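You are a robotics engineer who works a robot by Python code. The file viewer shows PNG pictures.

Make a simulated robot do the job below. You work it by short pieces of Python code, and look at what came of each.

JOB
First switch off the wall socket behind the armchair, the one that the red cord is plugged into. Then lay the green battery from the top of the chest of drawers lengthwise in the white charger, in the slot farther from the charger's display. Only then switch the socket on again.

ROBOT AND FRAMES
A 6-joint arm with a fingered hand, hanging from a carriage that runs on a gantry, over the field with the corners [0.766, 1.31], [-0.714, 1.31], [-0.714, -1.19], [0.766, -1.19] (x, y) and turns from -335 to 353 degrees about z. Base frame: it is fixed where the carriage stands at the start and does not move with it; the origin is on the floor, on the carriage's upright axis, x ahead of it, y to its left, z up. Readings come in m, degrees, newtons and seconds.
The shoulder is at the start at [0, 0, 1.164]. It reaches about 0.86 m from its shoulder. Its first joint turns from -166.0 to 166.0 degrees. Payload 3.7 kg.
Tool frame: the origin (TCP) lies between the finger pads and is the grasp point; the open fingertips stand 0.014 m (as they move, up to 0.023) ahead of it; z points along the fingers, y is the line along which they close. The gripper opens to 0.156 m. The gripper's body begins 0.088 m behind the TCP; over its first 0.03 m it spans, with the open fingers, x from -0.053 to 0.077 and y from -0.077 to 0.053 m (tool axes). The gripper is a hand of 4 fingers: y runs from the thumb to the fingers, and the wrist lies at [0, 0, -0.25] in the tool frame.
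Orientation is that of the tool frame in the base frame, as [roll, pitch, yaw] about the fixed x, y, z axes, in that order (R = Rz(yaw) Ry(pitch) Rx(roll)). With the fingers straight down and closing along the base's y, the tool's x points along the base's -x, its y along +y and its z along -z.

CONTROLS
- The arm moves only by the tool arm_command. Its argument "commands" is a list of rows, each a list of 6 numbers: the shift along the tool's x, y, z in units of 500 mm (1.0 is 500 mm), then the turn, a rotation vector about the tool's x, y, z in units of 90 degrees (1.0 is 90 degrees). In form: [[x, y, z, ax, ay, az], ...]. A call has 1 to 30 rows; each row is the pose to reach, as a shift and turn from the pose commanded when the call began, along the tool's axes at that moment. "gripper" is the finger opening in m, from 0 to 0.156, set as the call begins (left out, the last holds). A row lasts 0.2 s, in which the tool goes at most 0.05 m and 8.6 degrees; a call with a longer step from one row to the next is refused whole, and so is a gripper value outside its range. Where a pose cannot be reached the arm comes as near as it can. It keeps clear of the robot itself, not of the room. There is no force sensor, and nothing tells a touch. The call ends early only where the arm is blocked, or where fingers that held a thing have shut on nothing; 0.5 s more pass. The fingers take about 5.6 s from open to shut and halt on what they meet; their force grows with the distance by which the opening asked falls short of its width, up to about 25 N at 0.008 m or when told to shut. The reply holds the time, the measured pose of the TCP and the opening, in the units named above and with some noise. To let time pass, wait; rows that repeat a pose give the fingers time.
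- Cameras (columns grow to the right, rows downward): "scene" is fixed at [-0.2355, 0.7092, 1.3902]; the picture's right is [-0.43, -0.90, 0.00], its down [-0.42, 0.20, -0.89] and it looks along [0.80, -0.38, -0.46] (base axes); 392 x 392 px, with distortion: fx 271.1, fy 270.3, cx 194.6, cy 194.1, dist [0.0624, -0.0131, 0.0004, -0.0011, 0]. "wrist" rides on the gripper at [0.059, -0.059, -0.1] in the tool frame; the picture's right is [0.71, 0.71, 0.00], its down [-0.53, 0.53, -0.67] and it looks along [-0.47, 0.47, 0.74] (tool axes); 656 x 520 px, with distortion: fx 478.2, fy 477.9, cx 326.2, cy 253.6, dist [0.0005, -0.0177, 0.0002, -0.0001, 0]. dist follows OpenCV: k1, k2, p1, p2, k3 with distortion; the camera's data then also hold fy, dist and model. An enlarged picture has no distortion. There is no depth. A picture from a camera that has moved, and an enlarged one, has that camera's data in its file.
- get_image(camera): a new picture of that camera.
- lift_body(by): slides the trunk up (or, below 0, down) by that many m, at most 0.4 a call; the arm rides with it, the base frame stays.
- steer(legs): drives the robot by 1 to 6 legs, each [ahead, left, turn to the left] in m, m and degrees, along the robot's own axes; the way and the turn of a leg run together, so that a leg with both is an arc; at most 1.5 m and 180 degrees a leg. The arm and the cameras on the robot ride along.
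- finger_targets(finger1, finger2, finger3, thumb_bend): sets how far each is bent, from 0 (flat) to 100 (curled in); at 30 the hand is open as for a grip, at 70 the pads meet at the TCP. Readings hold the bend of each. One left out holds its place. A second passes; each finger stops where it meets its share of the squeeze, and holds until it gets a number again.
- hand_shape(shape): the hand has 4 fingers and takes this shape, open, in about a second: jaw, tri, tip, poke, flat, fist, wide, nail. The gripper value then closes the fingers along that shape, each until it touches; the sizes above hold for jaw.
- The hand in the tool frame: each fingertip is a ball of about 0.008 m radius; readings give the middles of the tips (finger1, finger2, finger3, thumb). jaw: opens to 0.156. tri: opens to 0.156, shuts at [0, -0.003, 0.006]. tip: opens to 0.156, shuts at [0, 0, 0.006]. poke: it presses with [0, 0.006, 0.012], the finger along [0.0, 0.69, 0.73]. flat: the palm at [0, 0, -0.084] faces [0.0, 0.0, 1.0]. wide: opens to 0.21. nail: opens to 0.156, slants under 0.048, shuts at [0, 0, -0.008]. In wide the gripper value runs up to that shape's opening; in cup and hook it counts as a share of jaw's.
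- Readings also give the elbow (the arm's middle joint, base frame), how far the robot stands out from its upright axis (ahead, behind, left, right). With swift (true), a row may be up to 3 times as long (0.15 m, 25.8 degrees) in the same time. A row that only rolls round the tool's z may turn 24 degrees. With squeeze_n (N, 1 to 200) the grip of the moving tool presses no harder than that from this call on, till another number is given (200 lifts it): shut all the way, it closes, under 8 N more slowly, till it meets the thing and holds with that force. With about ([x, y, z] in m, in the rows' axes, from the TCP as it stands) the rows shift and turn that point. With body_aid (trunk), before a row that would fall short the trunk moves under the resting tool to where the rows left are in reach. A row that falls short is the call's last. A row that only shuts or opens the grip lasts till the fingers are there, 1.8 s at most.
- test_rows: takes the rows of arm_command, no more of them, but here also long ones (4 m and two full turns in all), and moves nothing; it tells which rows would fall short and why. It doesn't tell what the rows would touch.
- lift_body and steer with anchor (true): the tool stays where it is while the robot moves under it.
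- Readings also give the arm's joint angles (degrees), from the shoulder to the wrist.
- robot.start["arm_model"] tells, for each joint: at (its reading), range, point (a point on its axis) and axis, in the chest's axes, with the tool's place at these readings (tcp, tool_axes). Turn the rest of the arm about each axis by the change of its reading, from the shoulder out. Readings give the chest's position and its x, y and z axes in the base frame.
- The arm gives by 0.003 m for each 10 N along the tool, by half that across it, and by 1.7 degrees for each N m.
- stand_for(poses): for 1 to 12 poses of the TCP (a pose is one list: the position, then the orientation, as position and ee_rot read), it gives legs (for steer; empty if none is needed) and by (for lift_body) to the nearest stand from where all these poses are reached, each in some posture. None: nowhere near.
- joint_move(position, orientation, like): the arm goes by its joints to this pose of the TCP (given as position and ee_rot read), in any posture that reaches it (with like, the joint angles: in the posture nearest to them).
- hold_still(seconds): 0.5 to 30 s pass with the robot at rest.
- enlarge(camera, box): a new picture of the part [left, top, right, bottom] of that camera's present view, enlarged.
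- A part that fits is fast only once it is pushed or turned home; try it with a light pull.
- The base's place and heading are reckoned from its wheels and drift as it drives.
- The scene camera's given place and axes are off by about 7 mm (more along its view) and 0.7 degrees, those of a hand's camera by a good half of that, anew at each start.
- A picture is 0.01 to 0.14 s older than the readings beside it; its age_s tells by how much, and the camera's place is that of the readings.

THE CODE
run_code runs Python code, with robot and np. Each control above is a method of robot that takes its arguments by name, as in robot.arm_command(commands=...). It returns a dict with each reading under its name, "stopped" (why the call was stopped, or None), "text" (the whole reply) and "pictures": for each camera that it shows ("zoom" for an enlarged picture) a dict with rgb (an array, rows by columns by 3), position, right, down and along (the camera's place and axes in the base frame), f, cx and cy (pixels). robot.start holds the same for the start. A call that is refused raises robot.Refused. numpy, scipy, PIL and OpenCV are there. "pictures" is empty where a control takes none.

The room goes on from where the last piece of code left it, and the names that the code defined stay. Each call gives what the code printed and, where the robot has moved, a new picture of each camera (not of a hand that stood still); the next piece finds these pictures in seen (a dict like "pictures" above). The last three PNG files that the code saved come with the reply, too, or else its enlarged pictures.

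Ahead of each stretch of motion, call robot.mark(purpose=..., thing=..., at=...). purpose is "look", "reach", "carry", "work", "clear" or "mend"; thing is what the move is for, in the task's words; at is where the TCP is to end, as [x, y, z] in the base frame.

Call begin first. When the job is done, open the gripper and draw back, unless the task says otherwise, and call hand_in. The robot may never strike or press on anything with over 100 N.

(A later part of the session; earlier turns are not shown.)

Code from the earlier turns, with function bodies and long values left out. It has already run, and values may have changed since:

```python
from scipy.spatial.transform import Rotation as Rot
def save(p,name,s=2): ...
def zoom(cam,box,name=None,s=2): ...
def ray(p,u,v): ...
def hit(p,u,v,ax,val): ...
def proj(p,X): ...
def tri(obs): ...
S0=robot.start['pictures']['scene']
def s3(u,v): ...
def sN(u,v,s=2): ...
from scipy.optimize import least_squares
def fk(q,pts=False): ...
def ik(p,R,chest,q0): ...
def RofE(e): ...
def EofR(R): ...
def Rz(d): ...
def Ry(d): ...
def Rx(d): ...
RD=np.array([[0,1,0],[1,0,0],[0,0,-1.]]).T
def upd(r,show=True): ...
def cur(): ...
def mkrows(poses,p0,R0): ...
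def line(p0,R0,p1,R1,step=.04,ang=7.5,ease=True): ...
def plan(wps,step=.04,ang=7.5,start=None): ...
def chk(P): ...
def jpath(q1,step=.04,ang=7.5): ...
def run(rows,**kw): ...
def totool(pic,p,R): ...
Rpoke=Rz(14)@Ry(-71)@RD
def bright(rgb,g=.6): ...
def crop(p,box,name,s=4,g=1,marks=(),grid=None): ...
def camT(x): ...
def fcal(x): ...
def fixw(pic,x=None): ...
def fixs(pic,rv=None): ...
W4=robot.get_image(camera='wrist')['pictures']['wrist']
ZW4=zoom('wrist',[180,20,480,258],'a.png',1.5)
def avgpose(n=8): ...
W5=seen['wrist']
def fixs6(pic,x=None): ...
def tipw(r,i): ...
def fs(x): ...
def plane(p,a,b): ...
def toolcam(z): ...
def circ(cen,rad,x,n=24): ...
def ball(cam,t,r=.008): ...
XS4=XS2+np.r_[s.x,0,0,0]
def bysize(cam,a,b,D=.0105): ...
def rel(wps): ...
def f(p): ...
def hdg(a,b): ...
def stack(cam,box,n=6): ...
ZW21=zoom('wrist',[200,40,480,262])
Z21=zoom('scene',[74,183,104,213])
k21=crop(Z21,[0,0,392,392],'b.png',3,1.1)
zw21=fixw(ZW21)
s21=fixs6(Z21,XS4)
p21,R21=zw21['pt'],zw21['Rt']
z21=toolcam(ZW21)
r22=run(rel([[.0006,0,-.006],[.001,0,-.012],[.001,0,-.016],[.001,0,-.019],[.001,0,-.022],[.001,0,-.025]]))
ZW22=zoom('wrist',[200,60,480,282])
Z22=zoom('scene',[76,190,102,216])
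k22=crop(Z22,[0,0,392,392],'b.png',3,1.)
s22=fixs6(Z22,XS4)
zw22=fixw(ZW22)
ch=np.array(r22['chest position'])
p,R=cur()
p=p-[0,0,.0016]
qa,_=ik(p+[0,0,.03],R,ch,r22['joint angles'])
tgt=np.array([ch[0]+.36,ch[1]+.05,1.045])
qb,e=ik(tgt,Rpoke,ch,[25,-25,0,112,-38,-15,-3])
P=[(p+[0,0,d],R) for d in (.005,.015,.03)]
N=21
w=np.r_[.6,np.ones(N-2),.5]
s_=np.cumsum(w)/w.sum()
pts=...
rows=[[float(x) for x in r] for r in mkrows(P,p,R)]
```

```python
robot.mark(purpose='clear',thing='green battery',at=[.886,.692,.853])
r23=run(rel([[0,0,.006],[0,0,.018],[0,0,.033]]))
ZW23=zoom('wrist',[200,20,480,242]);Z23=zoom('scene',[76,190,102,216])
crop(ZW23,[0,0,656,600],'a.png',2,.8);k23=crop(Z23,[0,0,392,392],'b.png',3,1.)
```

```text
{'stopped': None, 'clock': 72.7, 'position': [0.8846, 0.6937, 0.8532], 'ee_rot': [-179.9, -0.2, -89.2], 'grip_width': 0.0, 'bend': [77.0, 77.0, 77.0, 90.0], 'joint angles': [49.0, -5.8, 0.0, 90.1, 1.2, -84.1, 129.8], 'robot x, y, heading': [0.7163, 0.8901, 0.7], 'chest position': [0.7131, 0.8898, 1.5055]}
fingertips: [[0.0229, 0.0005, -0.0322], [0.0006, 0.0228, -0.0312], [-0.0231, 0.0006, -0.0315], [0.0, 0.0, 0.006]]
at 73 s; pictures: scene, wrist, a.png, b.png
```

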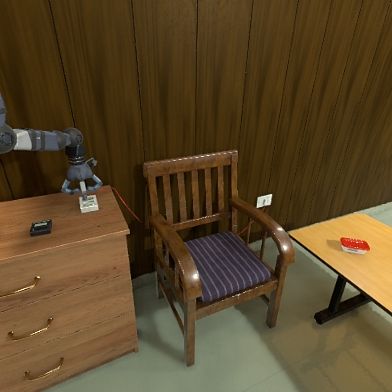

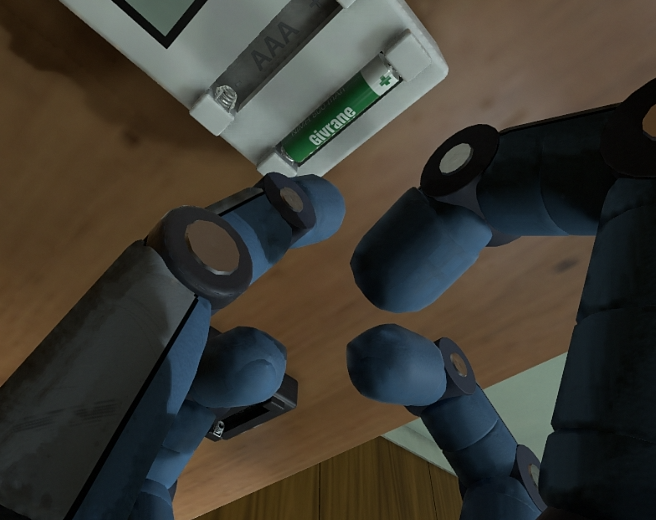

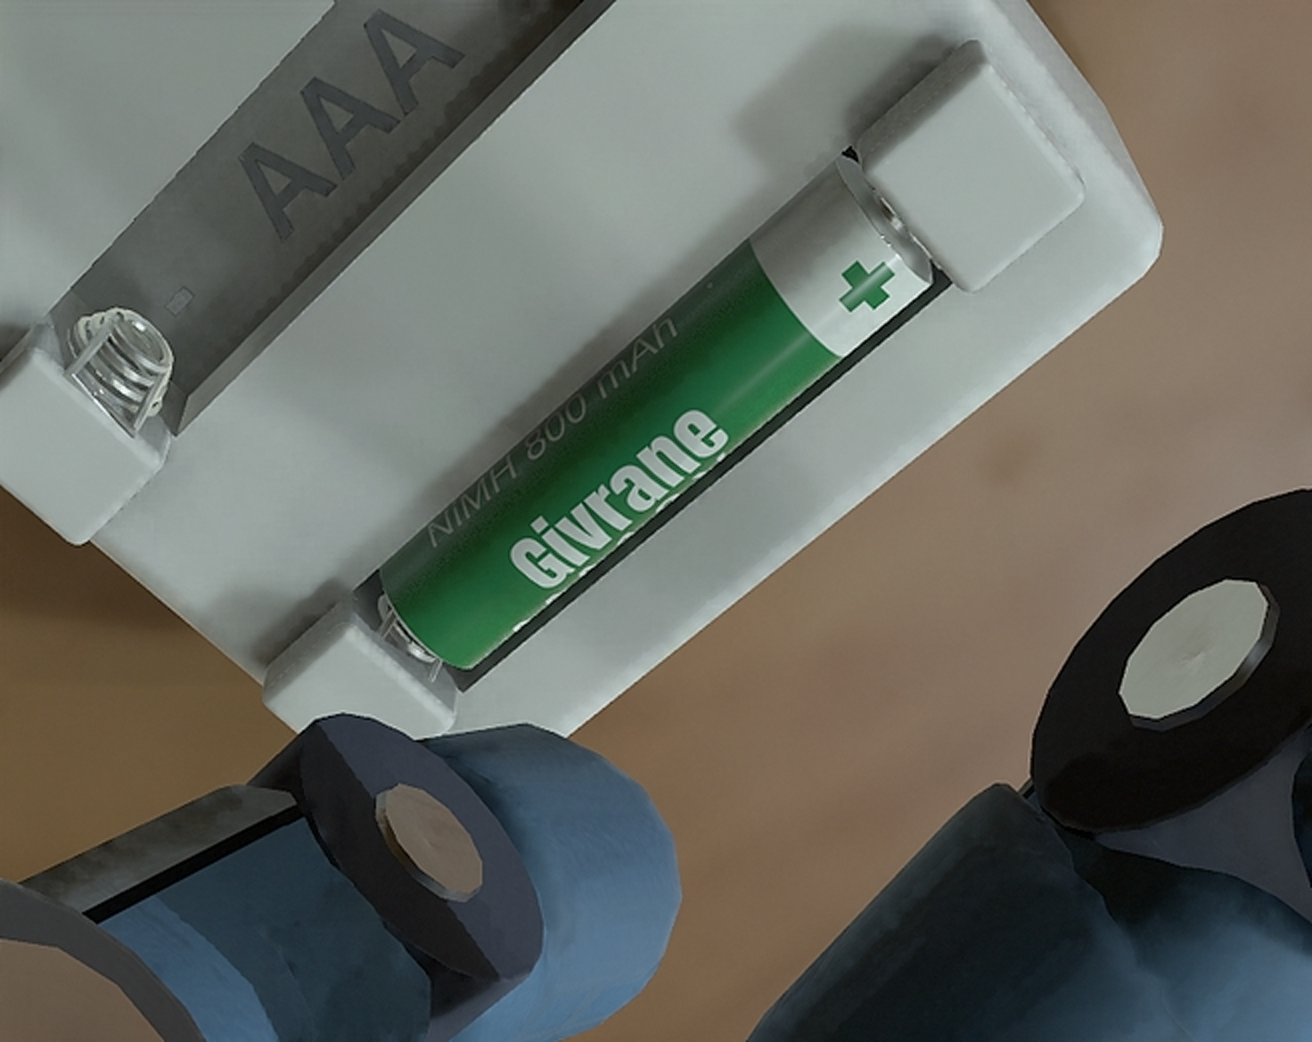

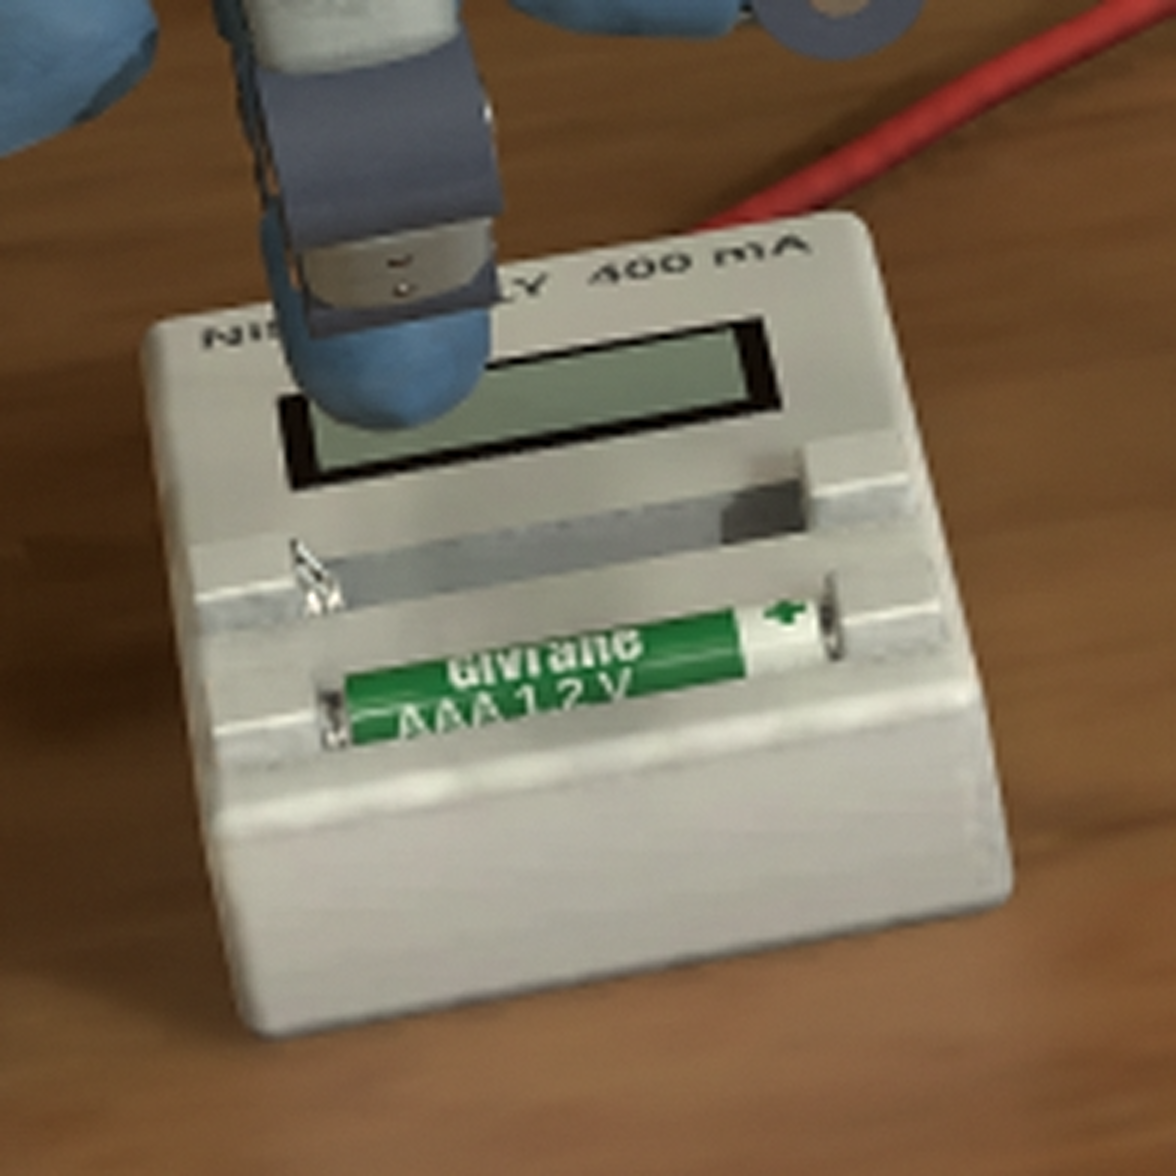

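```python
ch=np.array(r23['chest position']);p,R=cur()
qa,_=ik(p,R,ch,r23['joint angles'])
tgt=np.array([ch[0]+.36,ch[1]+.05,1.045])
qb,e=ik(tgt,Rpoke,ch,[25,-25,0,112,-38,-15,-3])
P=[];N=27;w=np.r_[.6,np.ones(N-2),.5];s_=np.cumsum(w)/w.sum()
for t in s_:
    T,Rr=fk(qa+(qb-qa)*t);P.append((T+ch,Rot.from_matrix(Rr).as_matrix()))
rows=np.array(mkrows(P,p,R))
for i in range(1,N):
    v=rows[i,3:]
    if v@rows[i-1,3:]<0: rows[i,3:]=v*(1-4/np.linalg.norm(v))
print(np.linalg.norm(np.diff(rows[:,3:],axis=0),axis=1)*90)
robot.mark(purpose='reach',thing='wall socket switch',at=[.995,-.548,1.045])
r=run(rows.tolist())
assert r['position'][2]>1.03 and r['position'][0]<1.085
h=np.radians(r['robot x, y, heading'][2]);d=np.array([.637,-.598])-r['robot x, y, heading'][:2]
leg=[float(d[0]*np.cos(h)+d[1]*np.sin(h)),float(-d[0]*np.sin(h)+d[1]*np.cos(h)),0];print(leg)
r24=upd(robot.steer(legs=[leg]))
Z24=zoom('scene',[240,80,392,232],'a.png',2.5)
```

```text
[7.9486 7.9382 7.9244 7.9074 7.8871 7.8637 7.8372 7.808  7.7762 7.7423
 7.7066 7.6699 7.6331 7.5971 7.5634 7.5339 7.5107 7.4967 7.4952 7.5103
 7.5467 7.6097 7.7049 7.8383 8.0154 4.0903]
{'stopped': None, 'clock': 78.5, 'position': [1.0744, 0.9376, 1.0461], 'ee_rot': [109.0, -0.1, 104.1], 'grip_width': 0.0, 'bend': [77.0, 77.0, 77.0, 90.0], 'joint angles': [23.7, -26.8, 0.0, 111.1, -36.0, -14.5, -3.4], 'robot x, y, heading': [0.7163, 0.8901, 0.7], 'chest position': [0.713, 0.8898, 1.5055]}
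fingertips: [[0.0229, 0.0005, -0.0322], [0.0006, 0.0228, -0.0312], [-0.0231, 0.0006, -0.0315], [0.0, 0.0, 0.006]]
[-0.09747420075700519, -1.4870201344254834, 0]
{'stopped': None, 'clock': 85.9, 'position': [0.9966, -0.5484, 1.0465], 'ee_rot': [108.9, -0.2, 104.1], 'grip_width': 0.0, 'bend': [77.0, 77.0, 77.0, 90.0], 'joint angles': [23.8, -26.8, 0.0, 111.0, -36.1, -14.4, -3.4], 'robot x, y, heading': [0.6392, -0.5974, 0.8], 'chest position': [0.637, -0.5963, 1.507]}
at 86 s; pictures: scene, wrist, a.png
```

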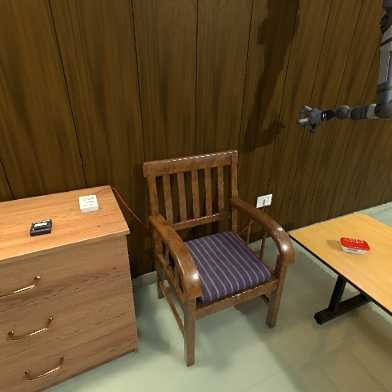

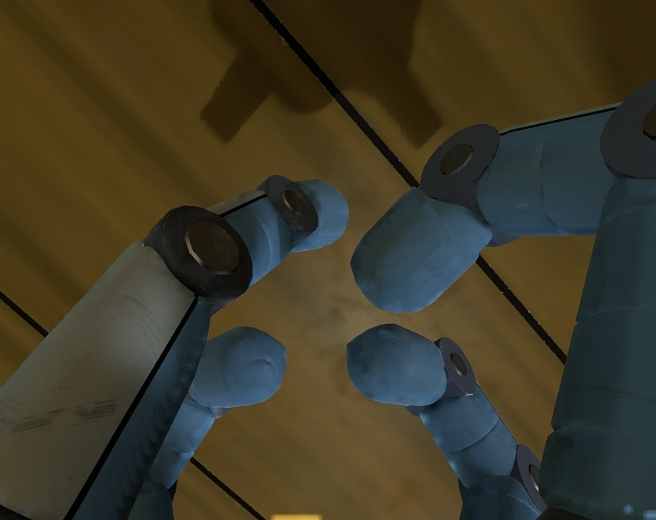

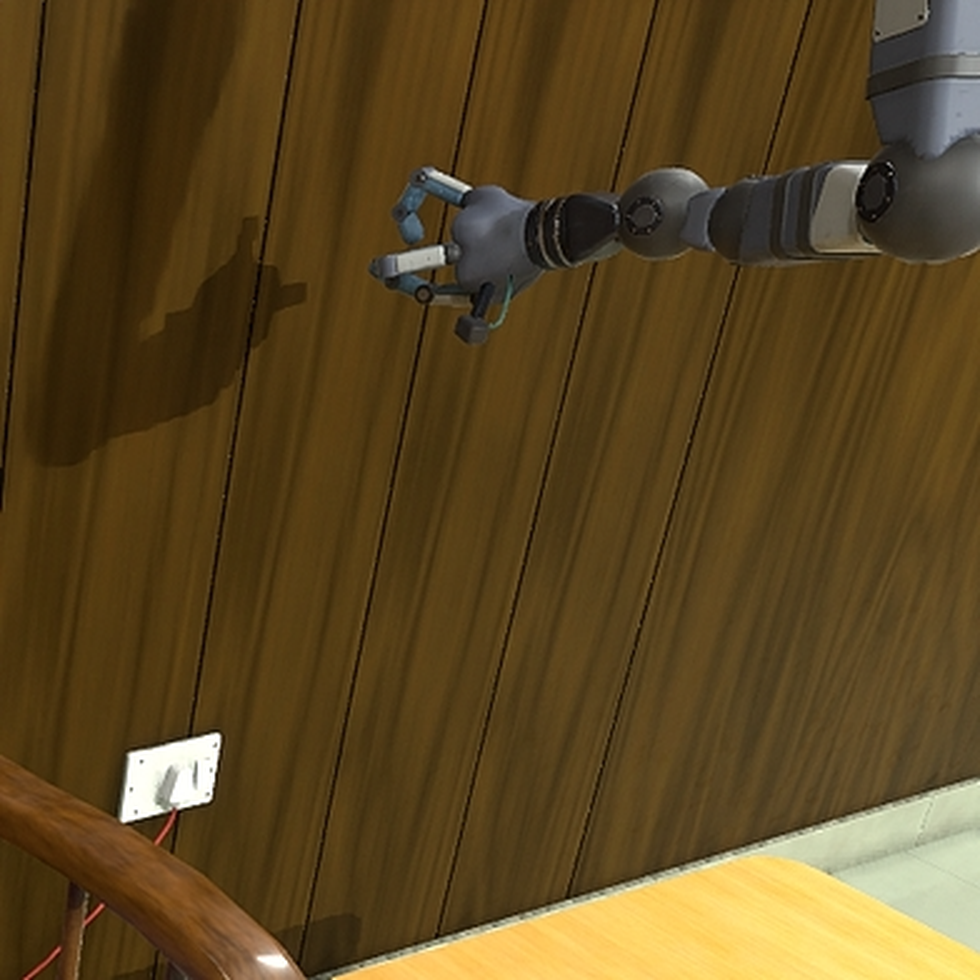

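```python
tgt=[1.068,-.5435,.442]
robot.mark(purpose='reach',thing='wall socket switch',at=tgt)
upd(robot.lift_body(by=-.4));upd(robot.lift_body(by=-.143))
W25=robot.get_image(camera='wrist')['pictures']['wrist']
rows,P=plan([(tgt,Rpoke)],step=.025)
r26=run(rows)
W26=robot.get_image(camera='wrist')['pictures']['wrist']
ZW26=zoom('wrist',[200,50,500,288],'a.png',1.5)
Z26=zoom('scene',[245,175,295,225],'b.png',2.5)
zoom('scene',[76,190,102,216],'c.png',1.5);
```

```text
{'stopped': None, 'clock': 91.3, 'position': [0.9989, -0.5484, 0.6463], 'ee_rot': [108.9, -0.2, 104.1], 'grip_width': 0.0, 'bend': [77.0, 77.0, 77.0, 90.0], 'joint angles': [23.7, -26.8, 0.0, 111.3, -36.1, -14.6, -3.2], 'robot x, y, heading': [0.6392, -0.5975, 0.8], 'chest position': [0.6366, -0.5974, 1.1062]}
{'stopped': None, 'clock': 93.5, 'position': [0.9986, -0.5494, 0.5039], 'ee_rot': [108.9, -0.2, 104.1], 'grip_width': 0.0, 'bend': [77.0, 77.0, 77.0, 90.0], 'joint angles': [23.6, -26.8, 0.0, 111.1, -36.0, -14.4, -3.3], 'robot x, y, heading': [0.6392, -0.5975, 0.8], 'chest position': [0.6368, -0.5963, 0.9645]}
{'stopped': None, 'clock': 95.0, 'position': [1.0693, -0.5419, 0.4416], 'ee_rot': [108.9, -0.2, 104.1], 'grip_width': 0.0, 'bend': [77.0, 77.0, 77.0, 90.0], 'joint angles': [9.2, -12.9, 0.0, 87.6, -21.4, -4.7, -5.7], 'robot x, y, heading': [0.6392, -0.5975, 0.8], 'chest position': [0.6368, -0.5963, 0.9645]}
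fingertips: [[0.0229, 0.0005, -0.0322], [0.0006, 0.0228, -0.0312], [-0.0231, 0.0006, -0.0315], [0.0, 0.0, 0.006]]
at 95 s; pictures: scene, wrist, a.png, b.png, c.png
```

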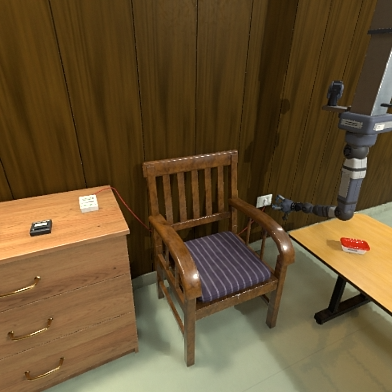

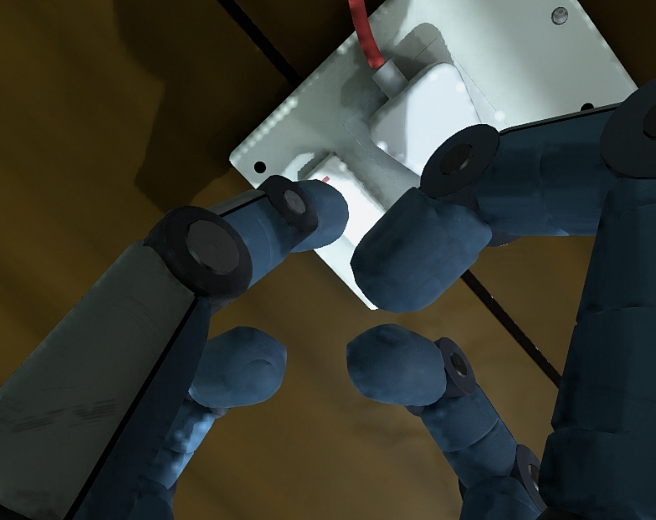

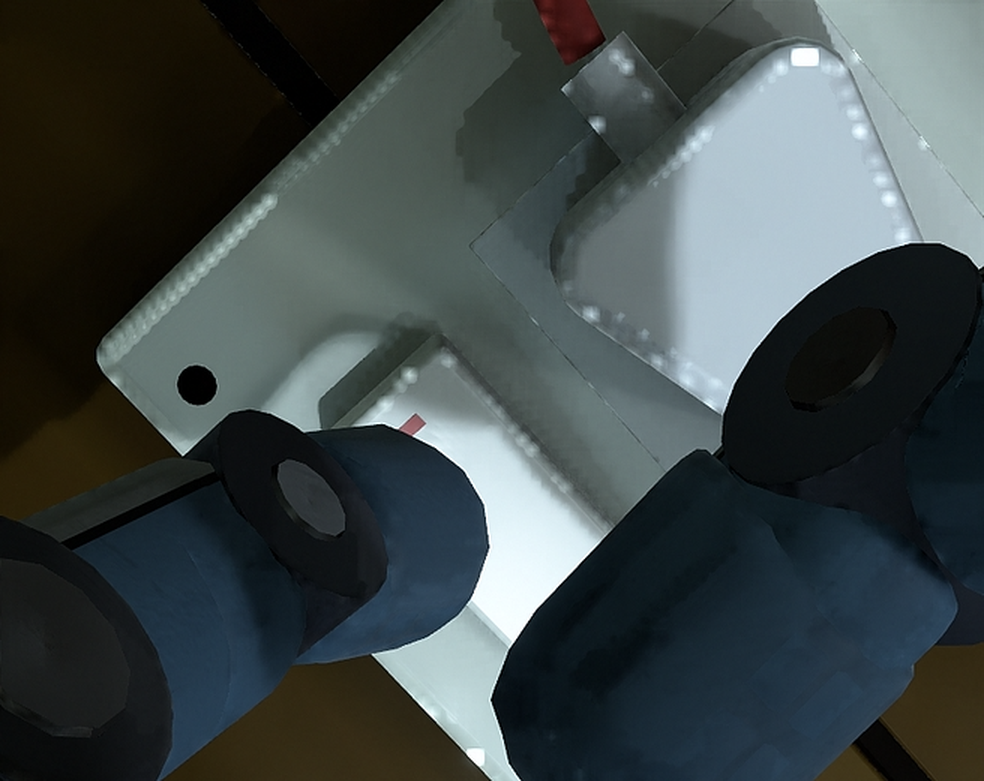

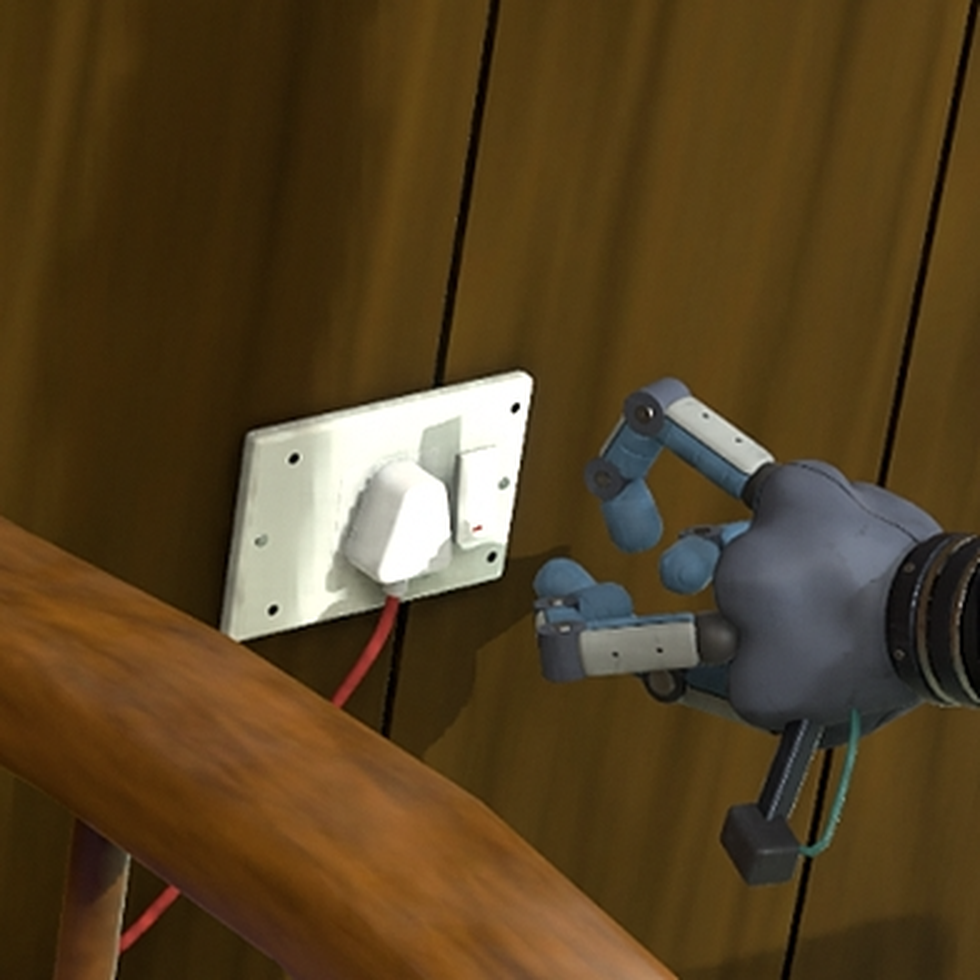

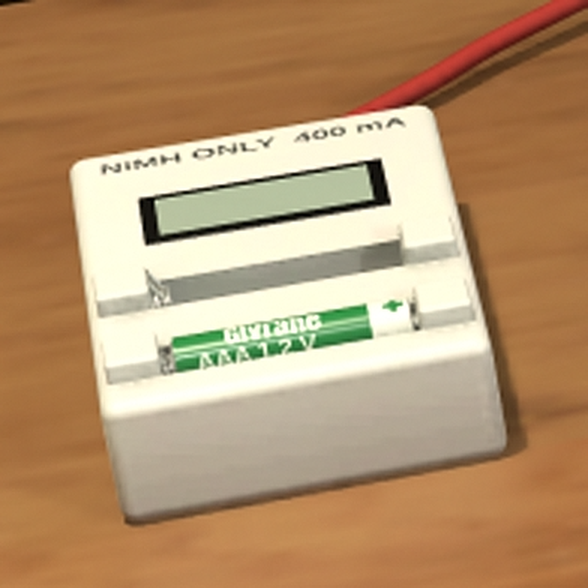

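```python
def locate(pic,ob):
    w=fixw(pic)
    def f(d):
        q=dict(w);q['position']=w['position']+d
        return np.concatenate([proj(q,X)-uv for X,uv in ob])
    s=least_squares(f,np.zeros(3));return w['pt']+s.x,s.fun.round(1)
BR,TR,TL,ML=[1.126,-.5576,.4182],[1.126,-.5576,.4813],[1.126,-.457,.4813],[1.126,-.457,.44975]
now=locate(W26,[(BR,(259.7,167.3)),(ML,(560,15.5)),(TL,(587.5,109))]);print('now',now)
print('first hover',locate(W4,[(BR,(223,117)),(TR,(335.5,239)),(TL,(552,57))]))
print('first press',locate(W5,[(BR,(183.7,132)),(TR,(329.5,285.7)),(TL,(614.5,54))]))
```

```text
now (array([ 1.0764, -0.5463,  0.4426]), array([ -1.2,  -4.6, -12.6,  10.6,  14.2,  -6.7]))
first hover (array([ 1.066 , -0.5457,  0.4641]), array([ 0. ,  0.1,  0.2,  0.2, -0.2, -0.3]))
first press (array([ 1.1095, -0.5441,  0.4624]), array([-0.3,  0.7,  0.8,  0.1, -0.4, -0.8]))
at 95 s; pictures: none, as the robot has not moved
```

```python
b4=fixw(ZW4);SQ=hit(b4,*sN(416,175,1.5),0,1.126);CO=hit(b4,*sN(43,291,1.5),0,1.126)
def tofull(z,full,u,v): 
    o,d=ray(z,u,v);return tuple(proj(full,o+d))
now=locate(W26,[(BR,tofull(ZW26,W26,*sN(197,385,1.5))),(SQ,tofull(ZW26,W26,*sN(471,246,1.5))),(CO,tofull(ZW26,W26,*sN(97,356,1.5))),(TL,(587.5,109.5))]);print(now)
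print((proj(fixs(Z26),now[0]+Rpoke@[0,0,.0056])+.5)*2.5+[3.6,10],'seen about',(562,585))
```

```text
(array([ 1.0692, -0.5438,  0.4413]), array([-0.2, -0.2,  0.1,  0. ,  0.1,  0.2, -0. , -0. ]))
[560.9249 586.9091] seen about (562, 585)
at 95 s; pictures: none, as the robot has not moved
```

```python
robot.mark(purpose='work',thing='wall socket switch',at=[1.112,-.5435,.4403])
r27=run(rel([[dx,.0003,-.001] for dx in (.013,.026,.0305,.035,.039,.0428)]))
ZW27=zoom('wrist',[160,60,460,298],'a.png',1.5)
Z27=zoom('scene',[248,185,280,217],'b.png',2)
zoom('scene',[76,190,102,216],'c.png',2);
```

```text
{'stopped': None, 'clock': 96.6, 'position': [1.1093, -0.5417, 0.4405], 'ee_rot': [109.0, -0.2, 104.1], 'grip_width': 0.0, 'bend': [77.0, 77.0, 77.0, 91.0], 'joint angles': [7.2, -6.0, 0.0, 81.1, -19.5, -5.0, -5.0], 'robot x, y, heading': [0.6392, -0.5975, 0.8], 'chest position': [0.6365, -0.5964, 0.9645]}
fingertips: [[0.0229, 0.0005, -0.0322], [0.0006, 0.0228, -0.0312], [-0.0231, 0.0006, -0.0315], [-0.0002, -0.0002, 0.0071]]
at 97 s; pictures: scene, wrist, a.png, b.png, c.png
```

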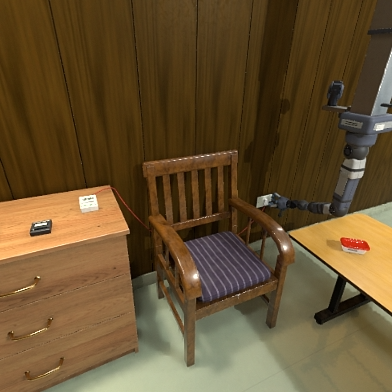

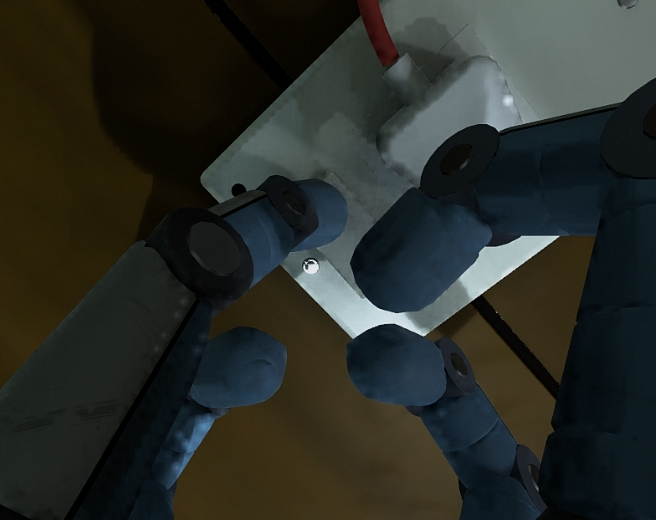

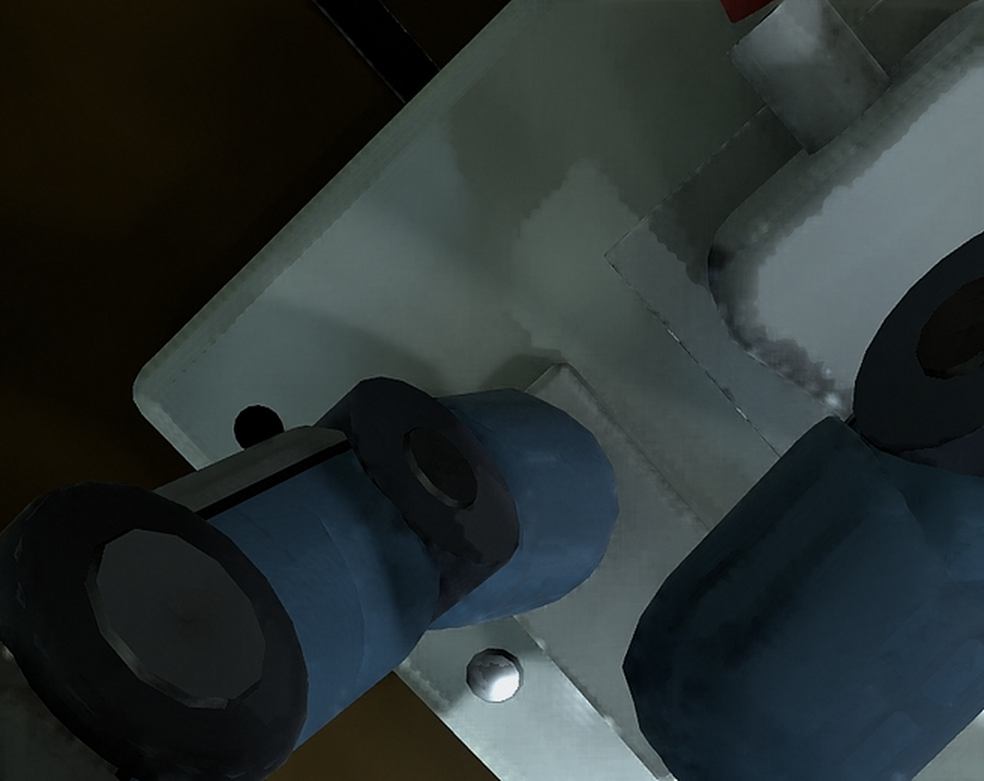

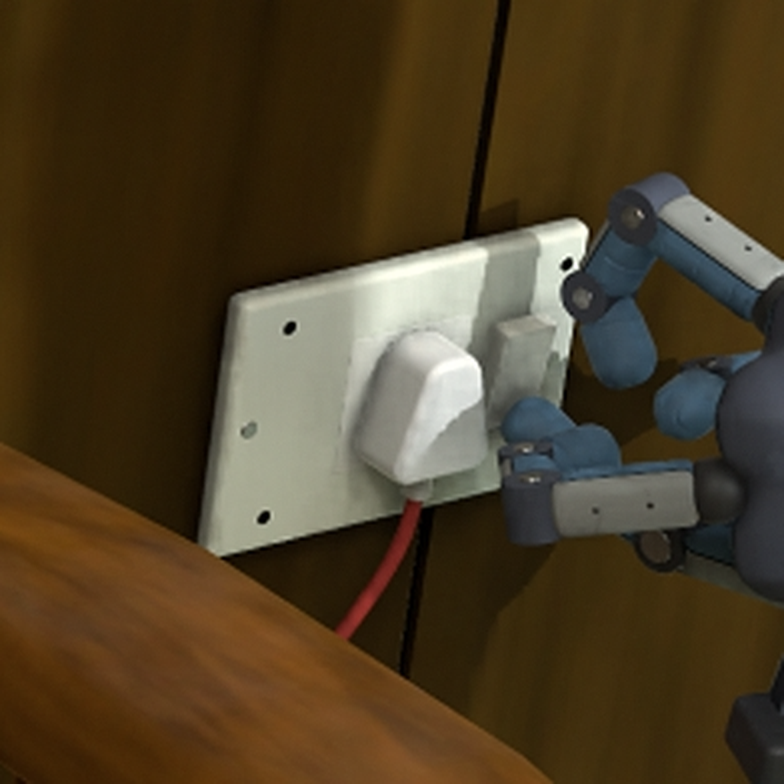

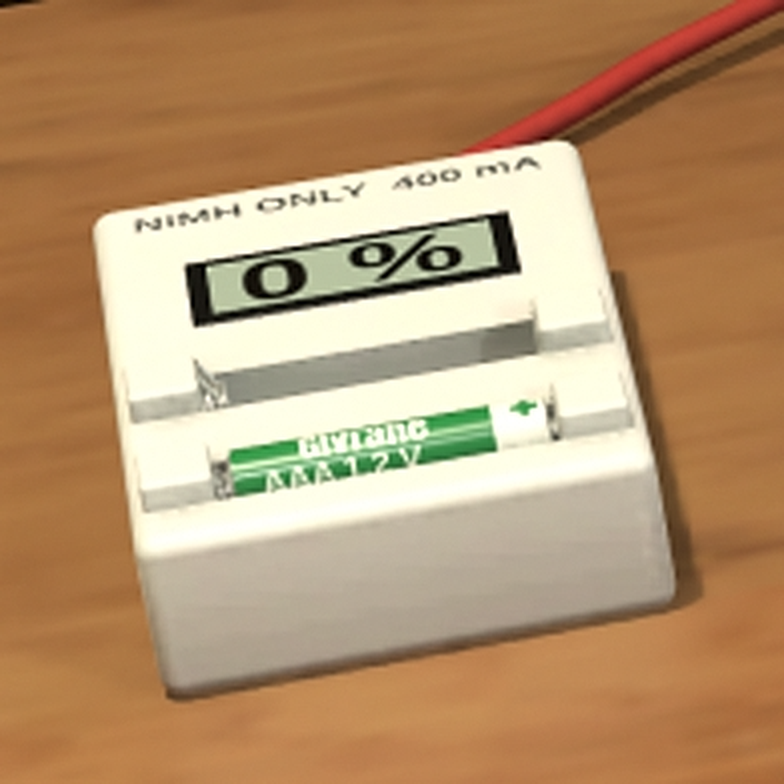

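```python
tgt=[.955,-.625,.46];Rend=Rz(-5)@Ry(-43)@RD
p,R=cur()
rows,P=plan([(p+[-.03,0,0],None,.016),(tgt,Rend,.03)],ang=8)
robot.mark(purpose='clear',thing='wall socket switch',at=tgt)
run(rows)
upd(robot.hand_shape(shape='jaw'))
zoom('scene',[248,185,280,217],'a.png',2)
zoom('scene',[76,190,102,216],'b.png',2)
e=robot.get_image(camera='scene')['pictures']['scene']
save(np.hstack([S0['rgb'],e['rgb']]),'c.png',2)
```

```text
{'stopped': None, 'clock': 98.6, 'position': [0.9547, -0.6245, 0.4598], 'ee_rot': [137.1, 0.1, 84.6], 'grip_width': 0.0, 'bend': [77.0, 77.0, 77.0, 91.0], 'joint angles': [3.4, -26.2, 0.0, 123.6, 3.2, -54.6, -0.7], 'robot x, y, heading': [0.6392, -0.5975, 0.8], 'chest position': [0.637, -0.5965, 0.9645]}
fingertips: [[0.0229, 0.0005, -0.0322], [0.0006, 0.0228, -0.0312], [-0.0231, 0.0006, -0.0315], [-0.0002, -0.0002, 0.0071]]
{'stopped': None, 'clock': 99.5, 'position': [0.9552, -0.6245, 0.4596], 'ee_rot': [137.1, 0.2, 84.6], 'grip_width': 0.1546, 'bend': [31.0, 31.0, 31.0, 31.0], 'joint angles': [3.1, -26.1, 0.0, 123.5, 3.7, -54.6, -0.9], 'robot x, y, heading': [0.6392, -0.5975, 0.8], 'chest position': [0.6368, -0.5963, 0.9645]}
at 99 s; pictures: scene, wrist, a.png, b.png, c.png
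```

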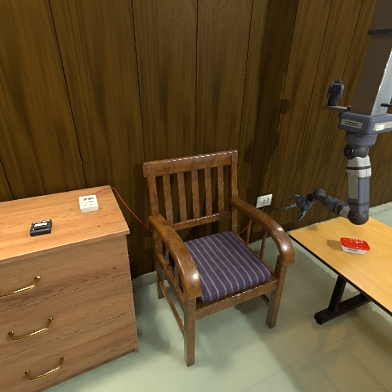

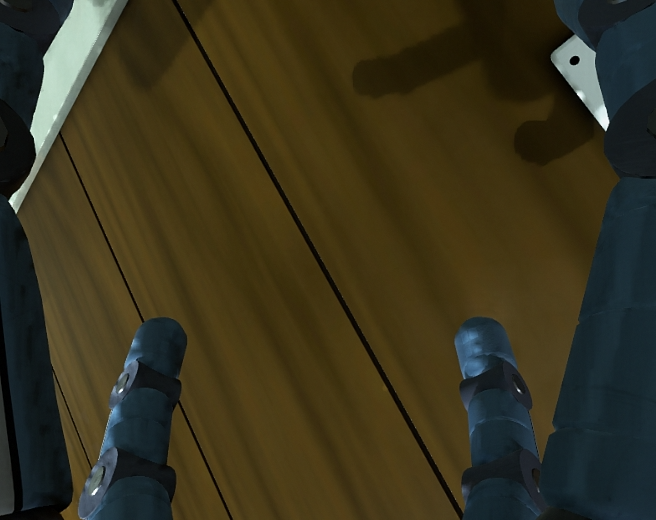

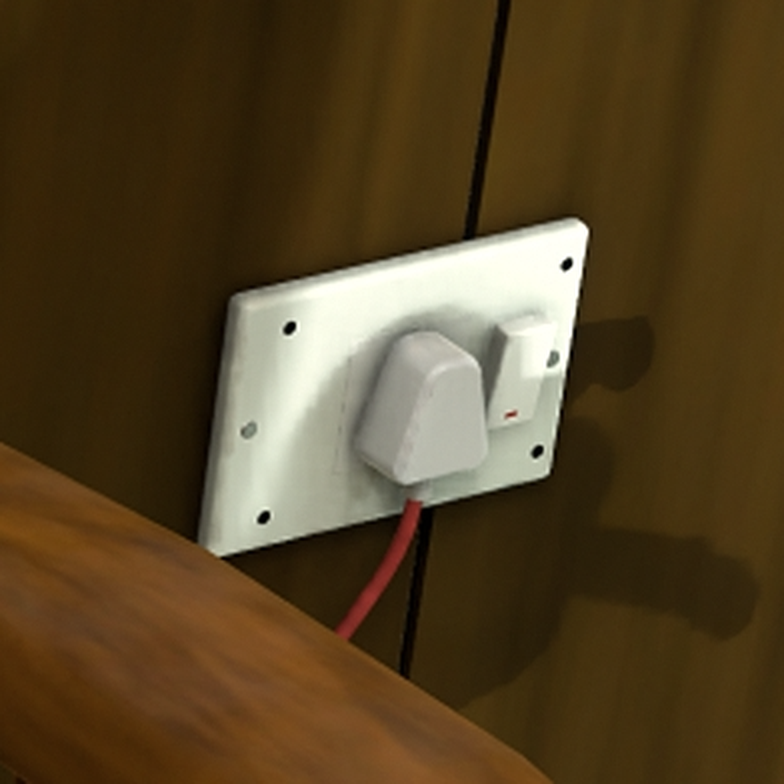

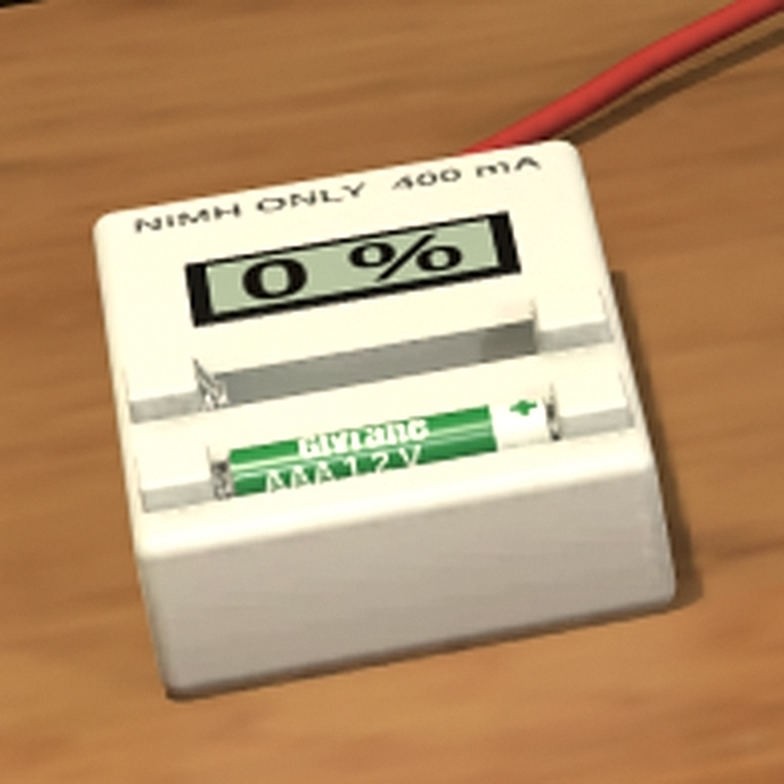

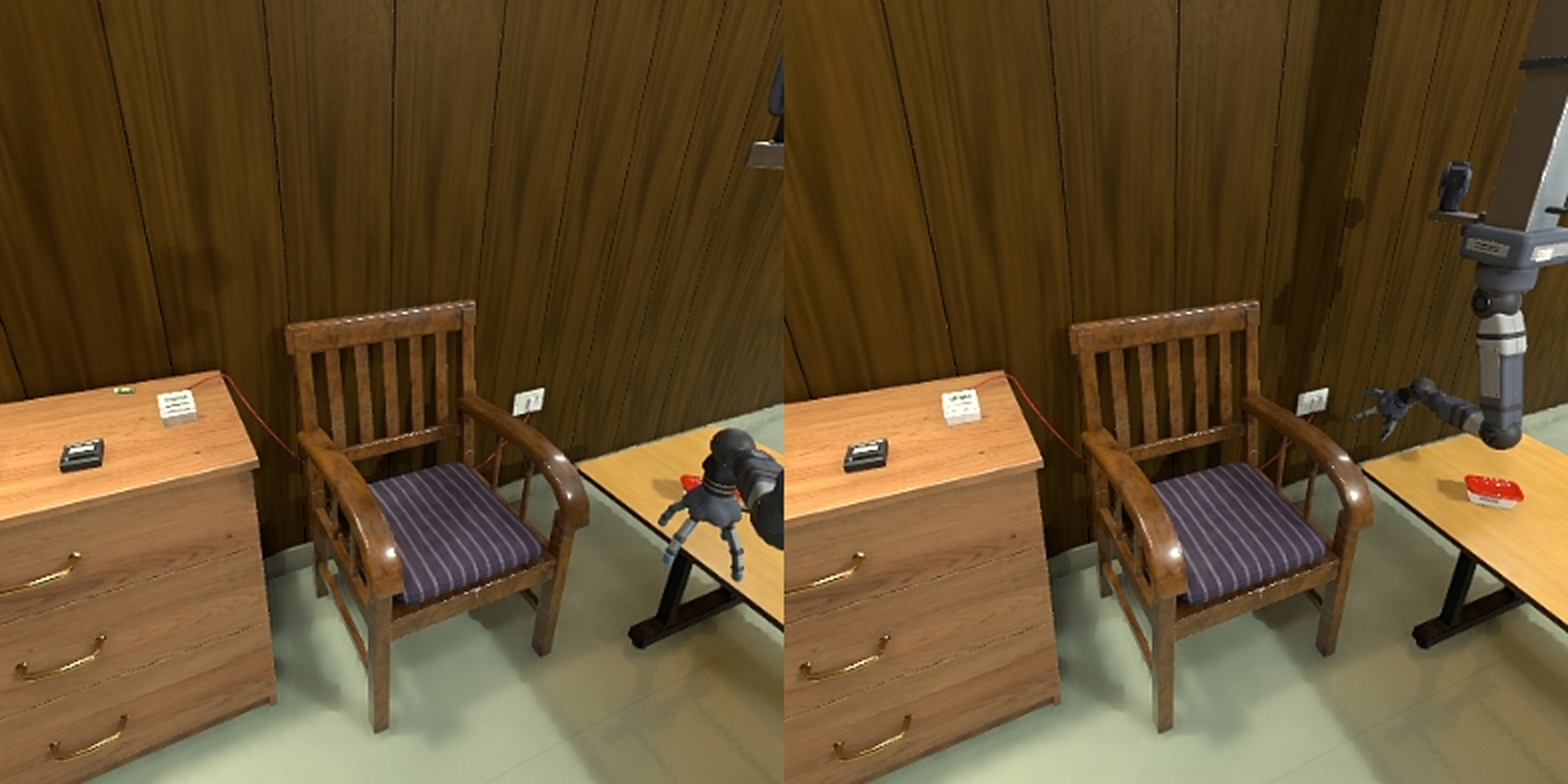

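Request:
hand_in()

```text
Handed in.
```

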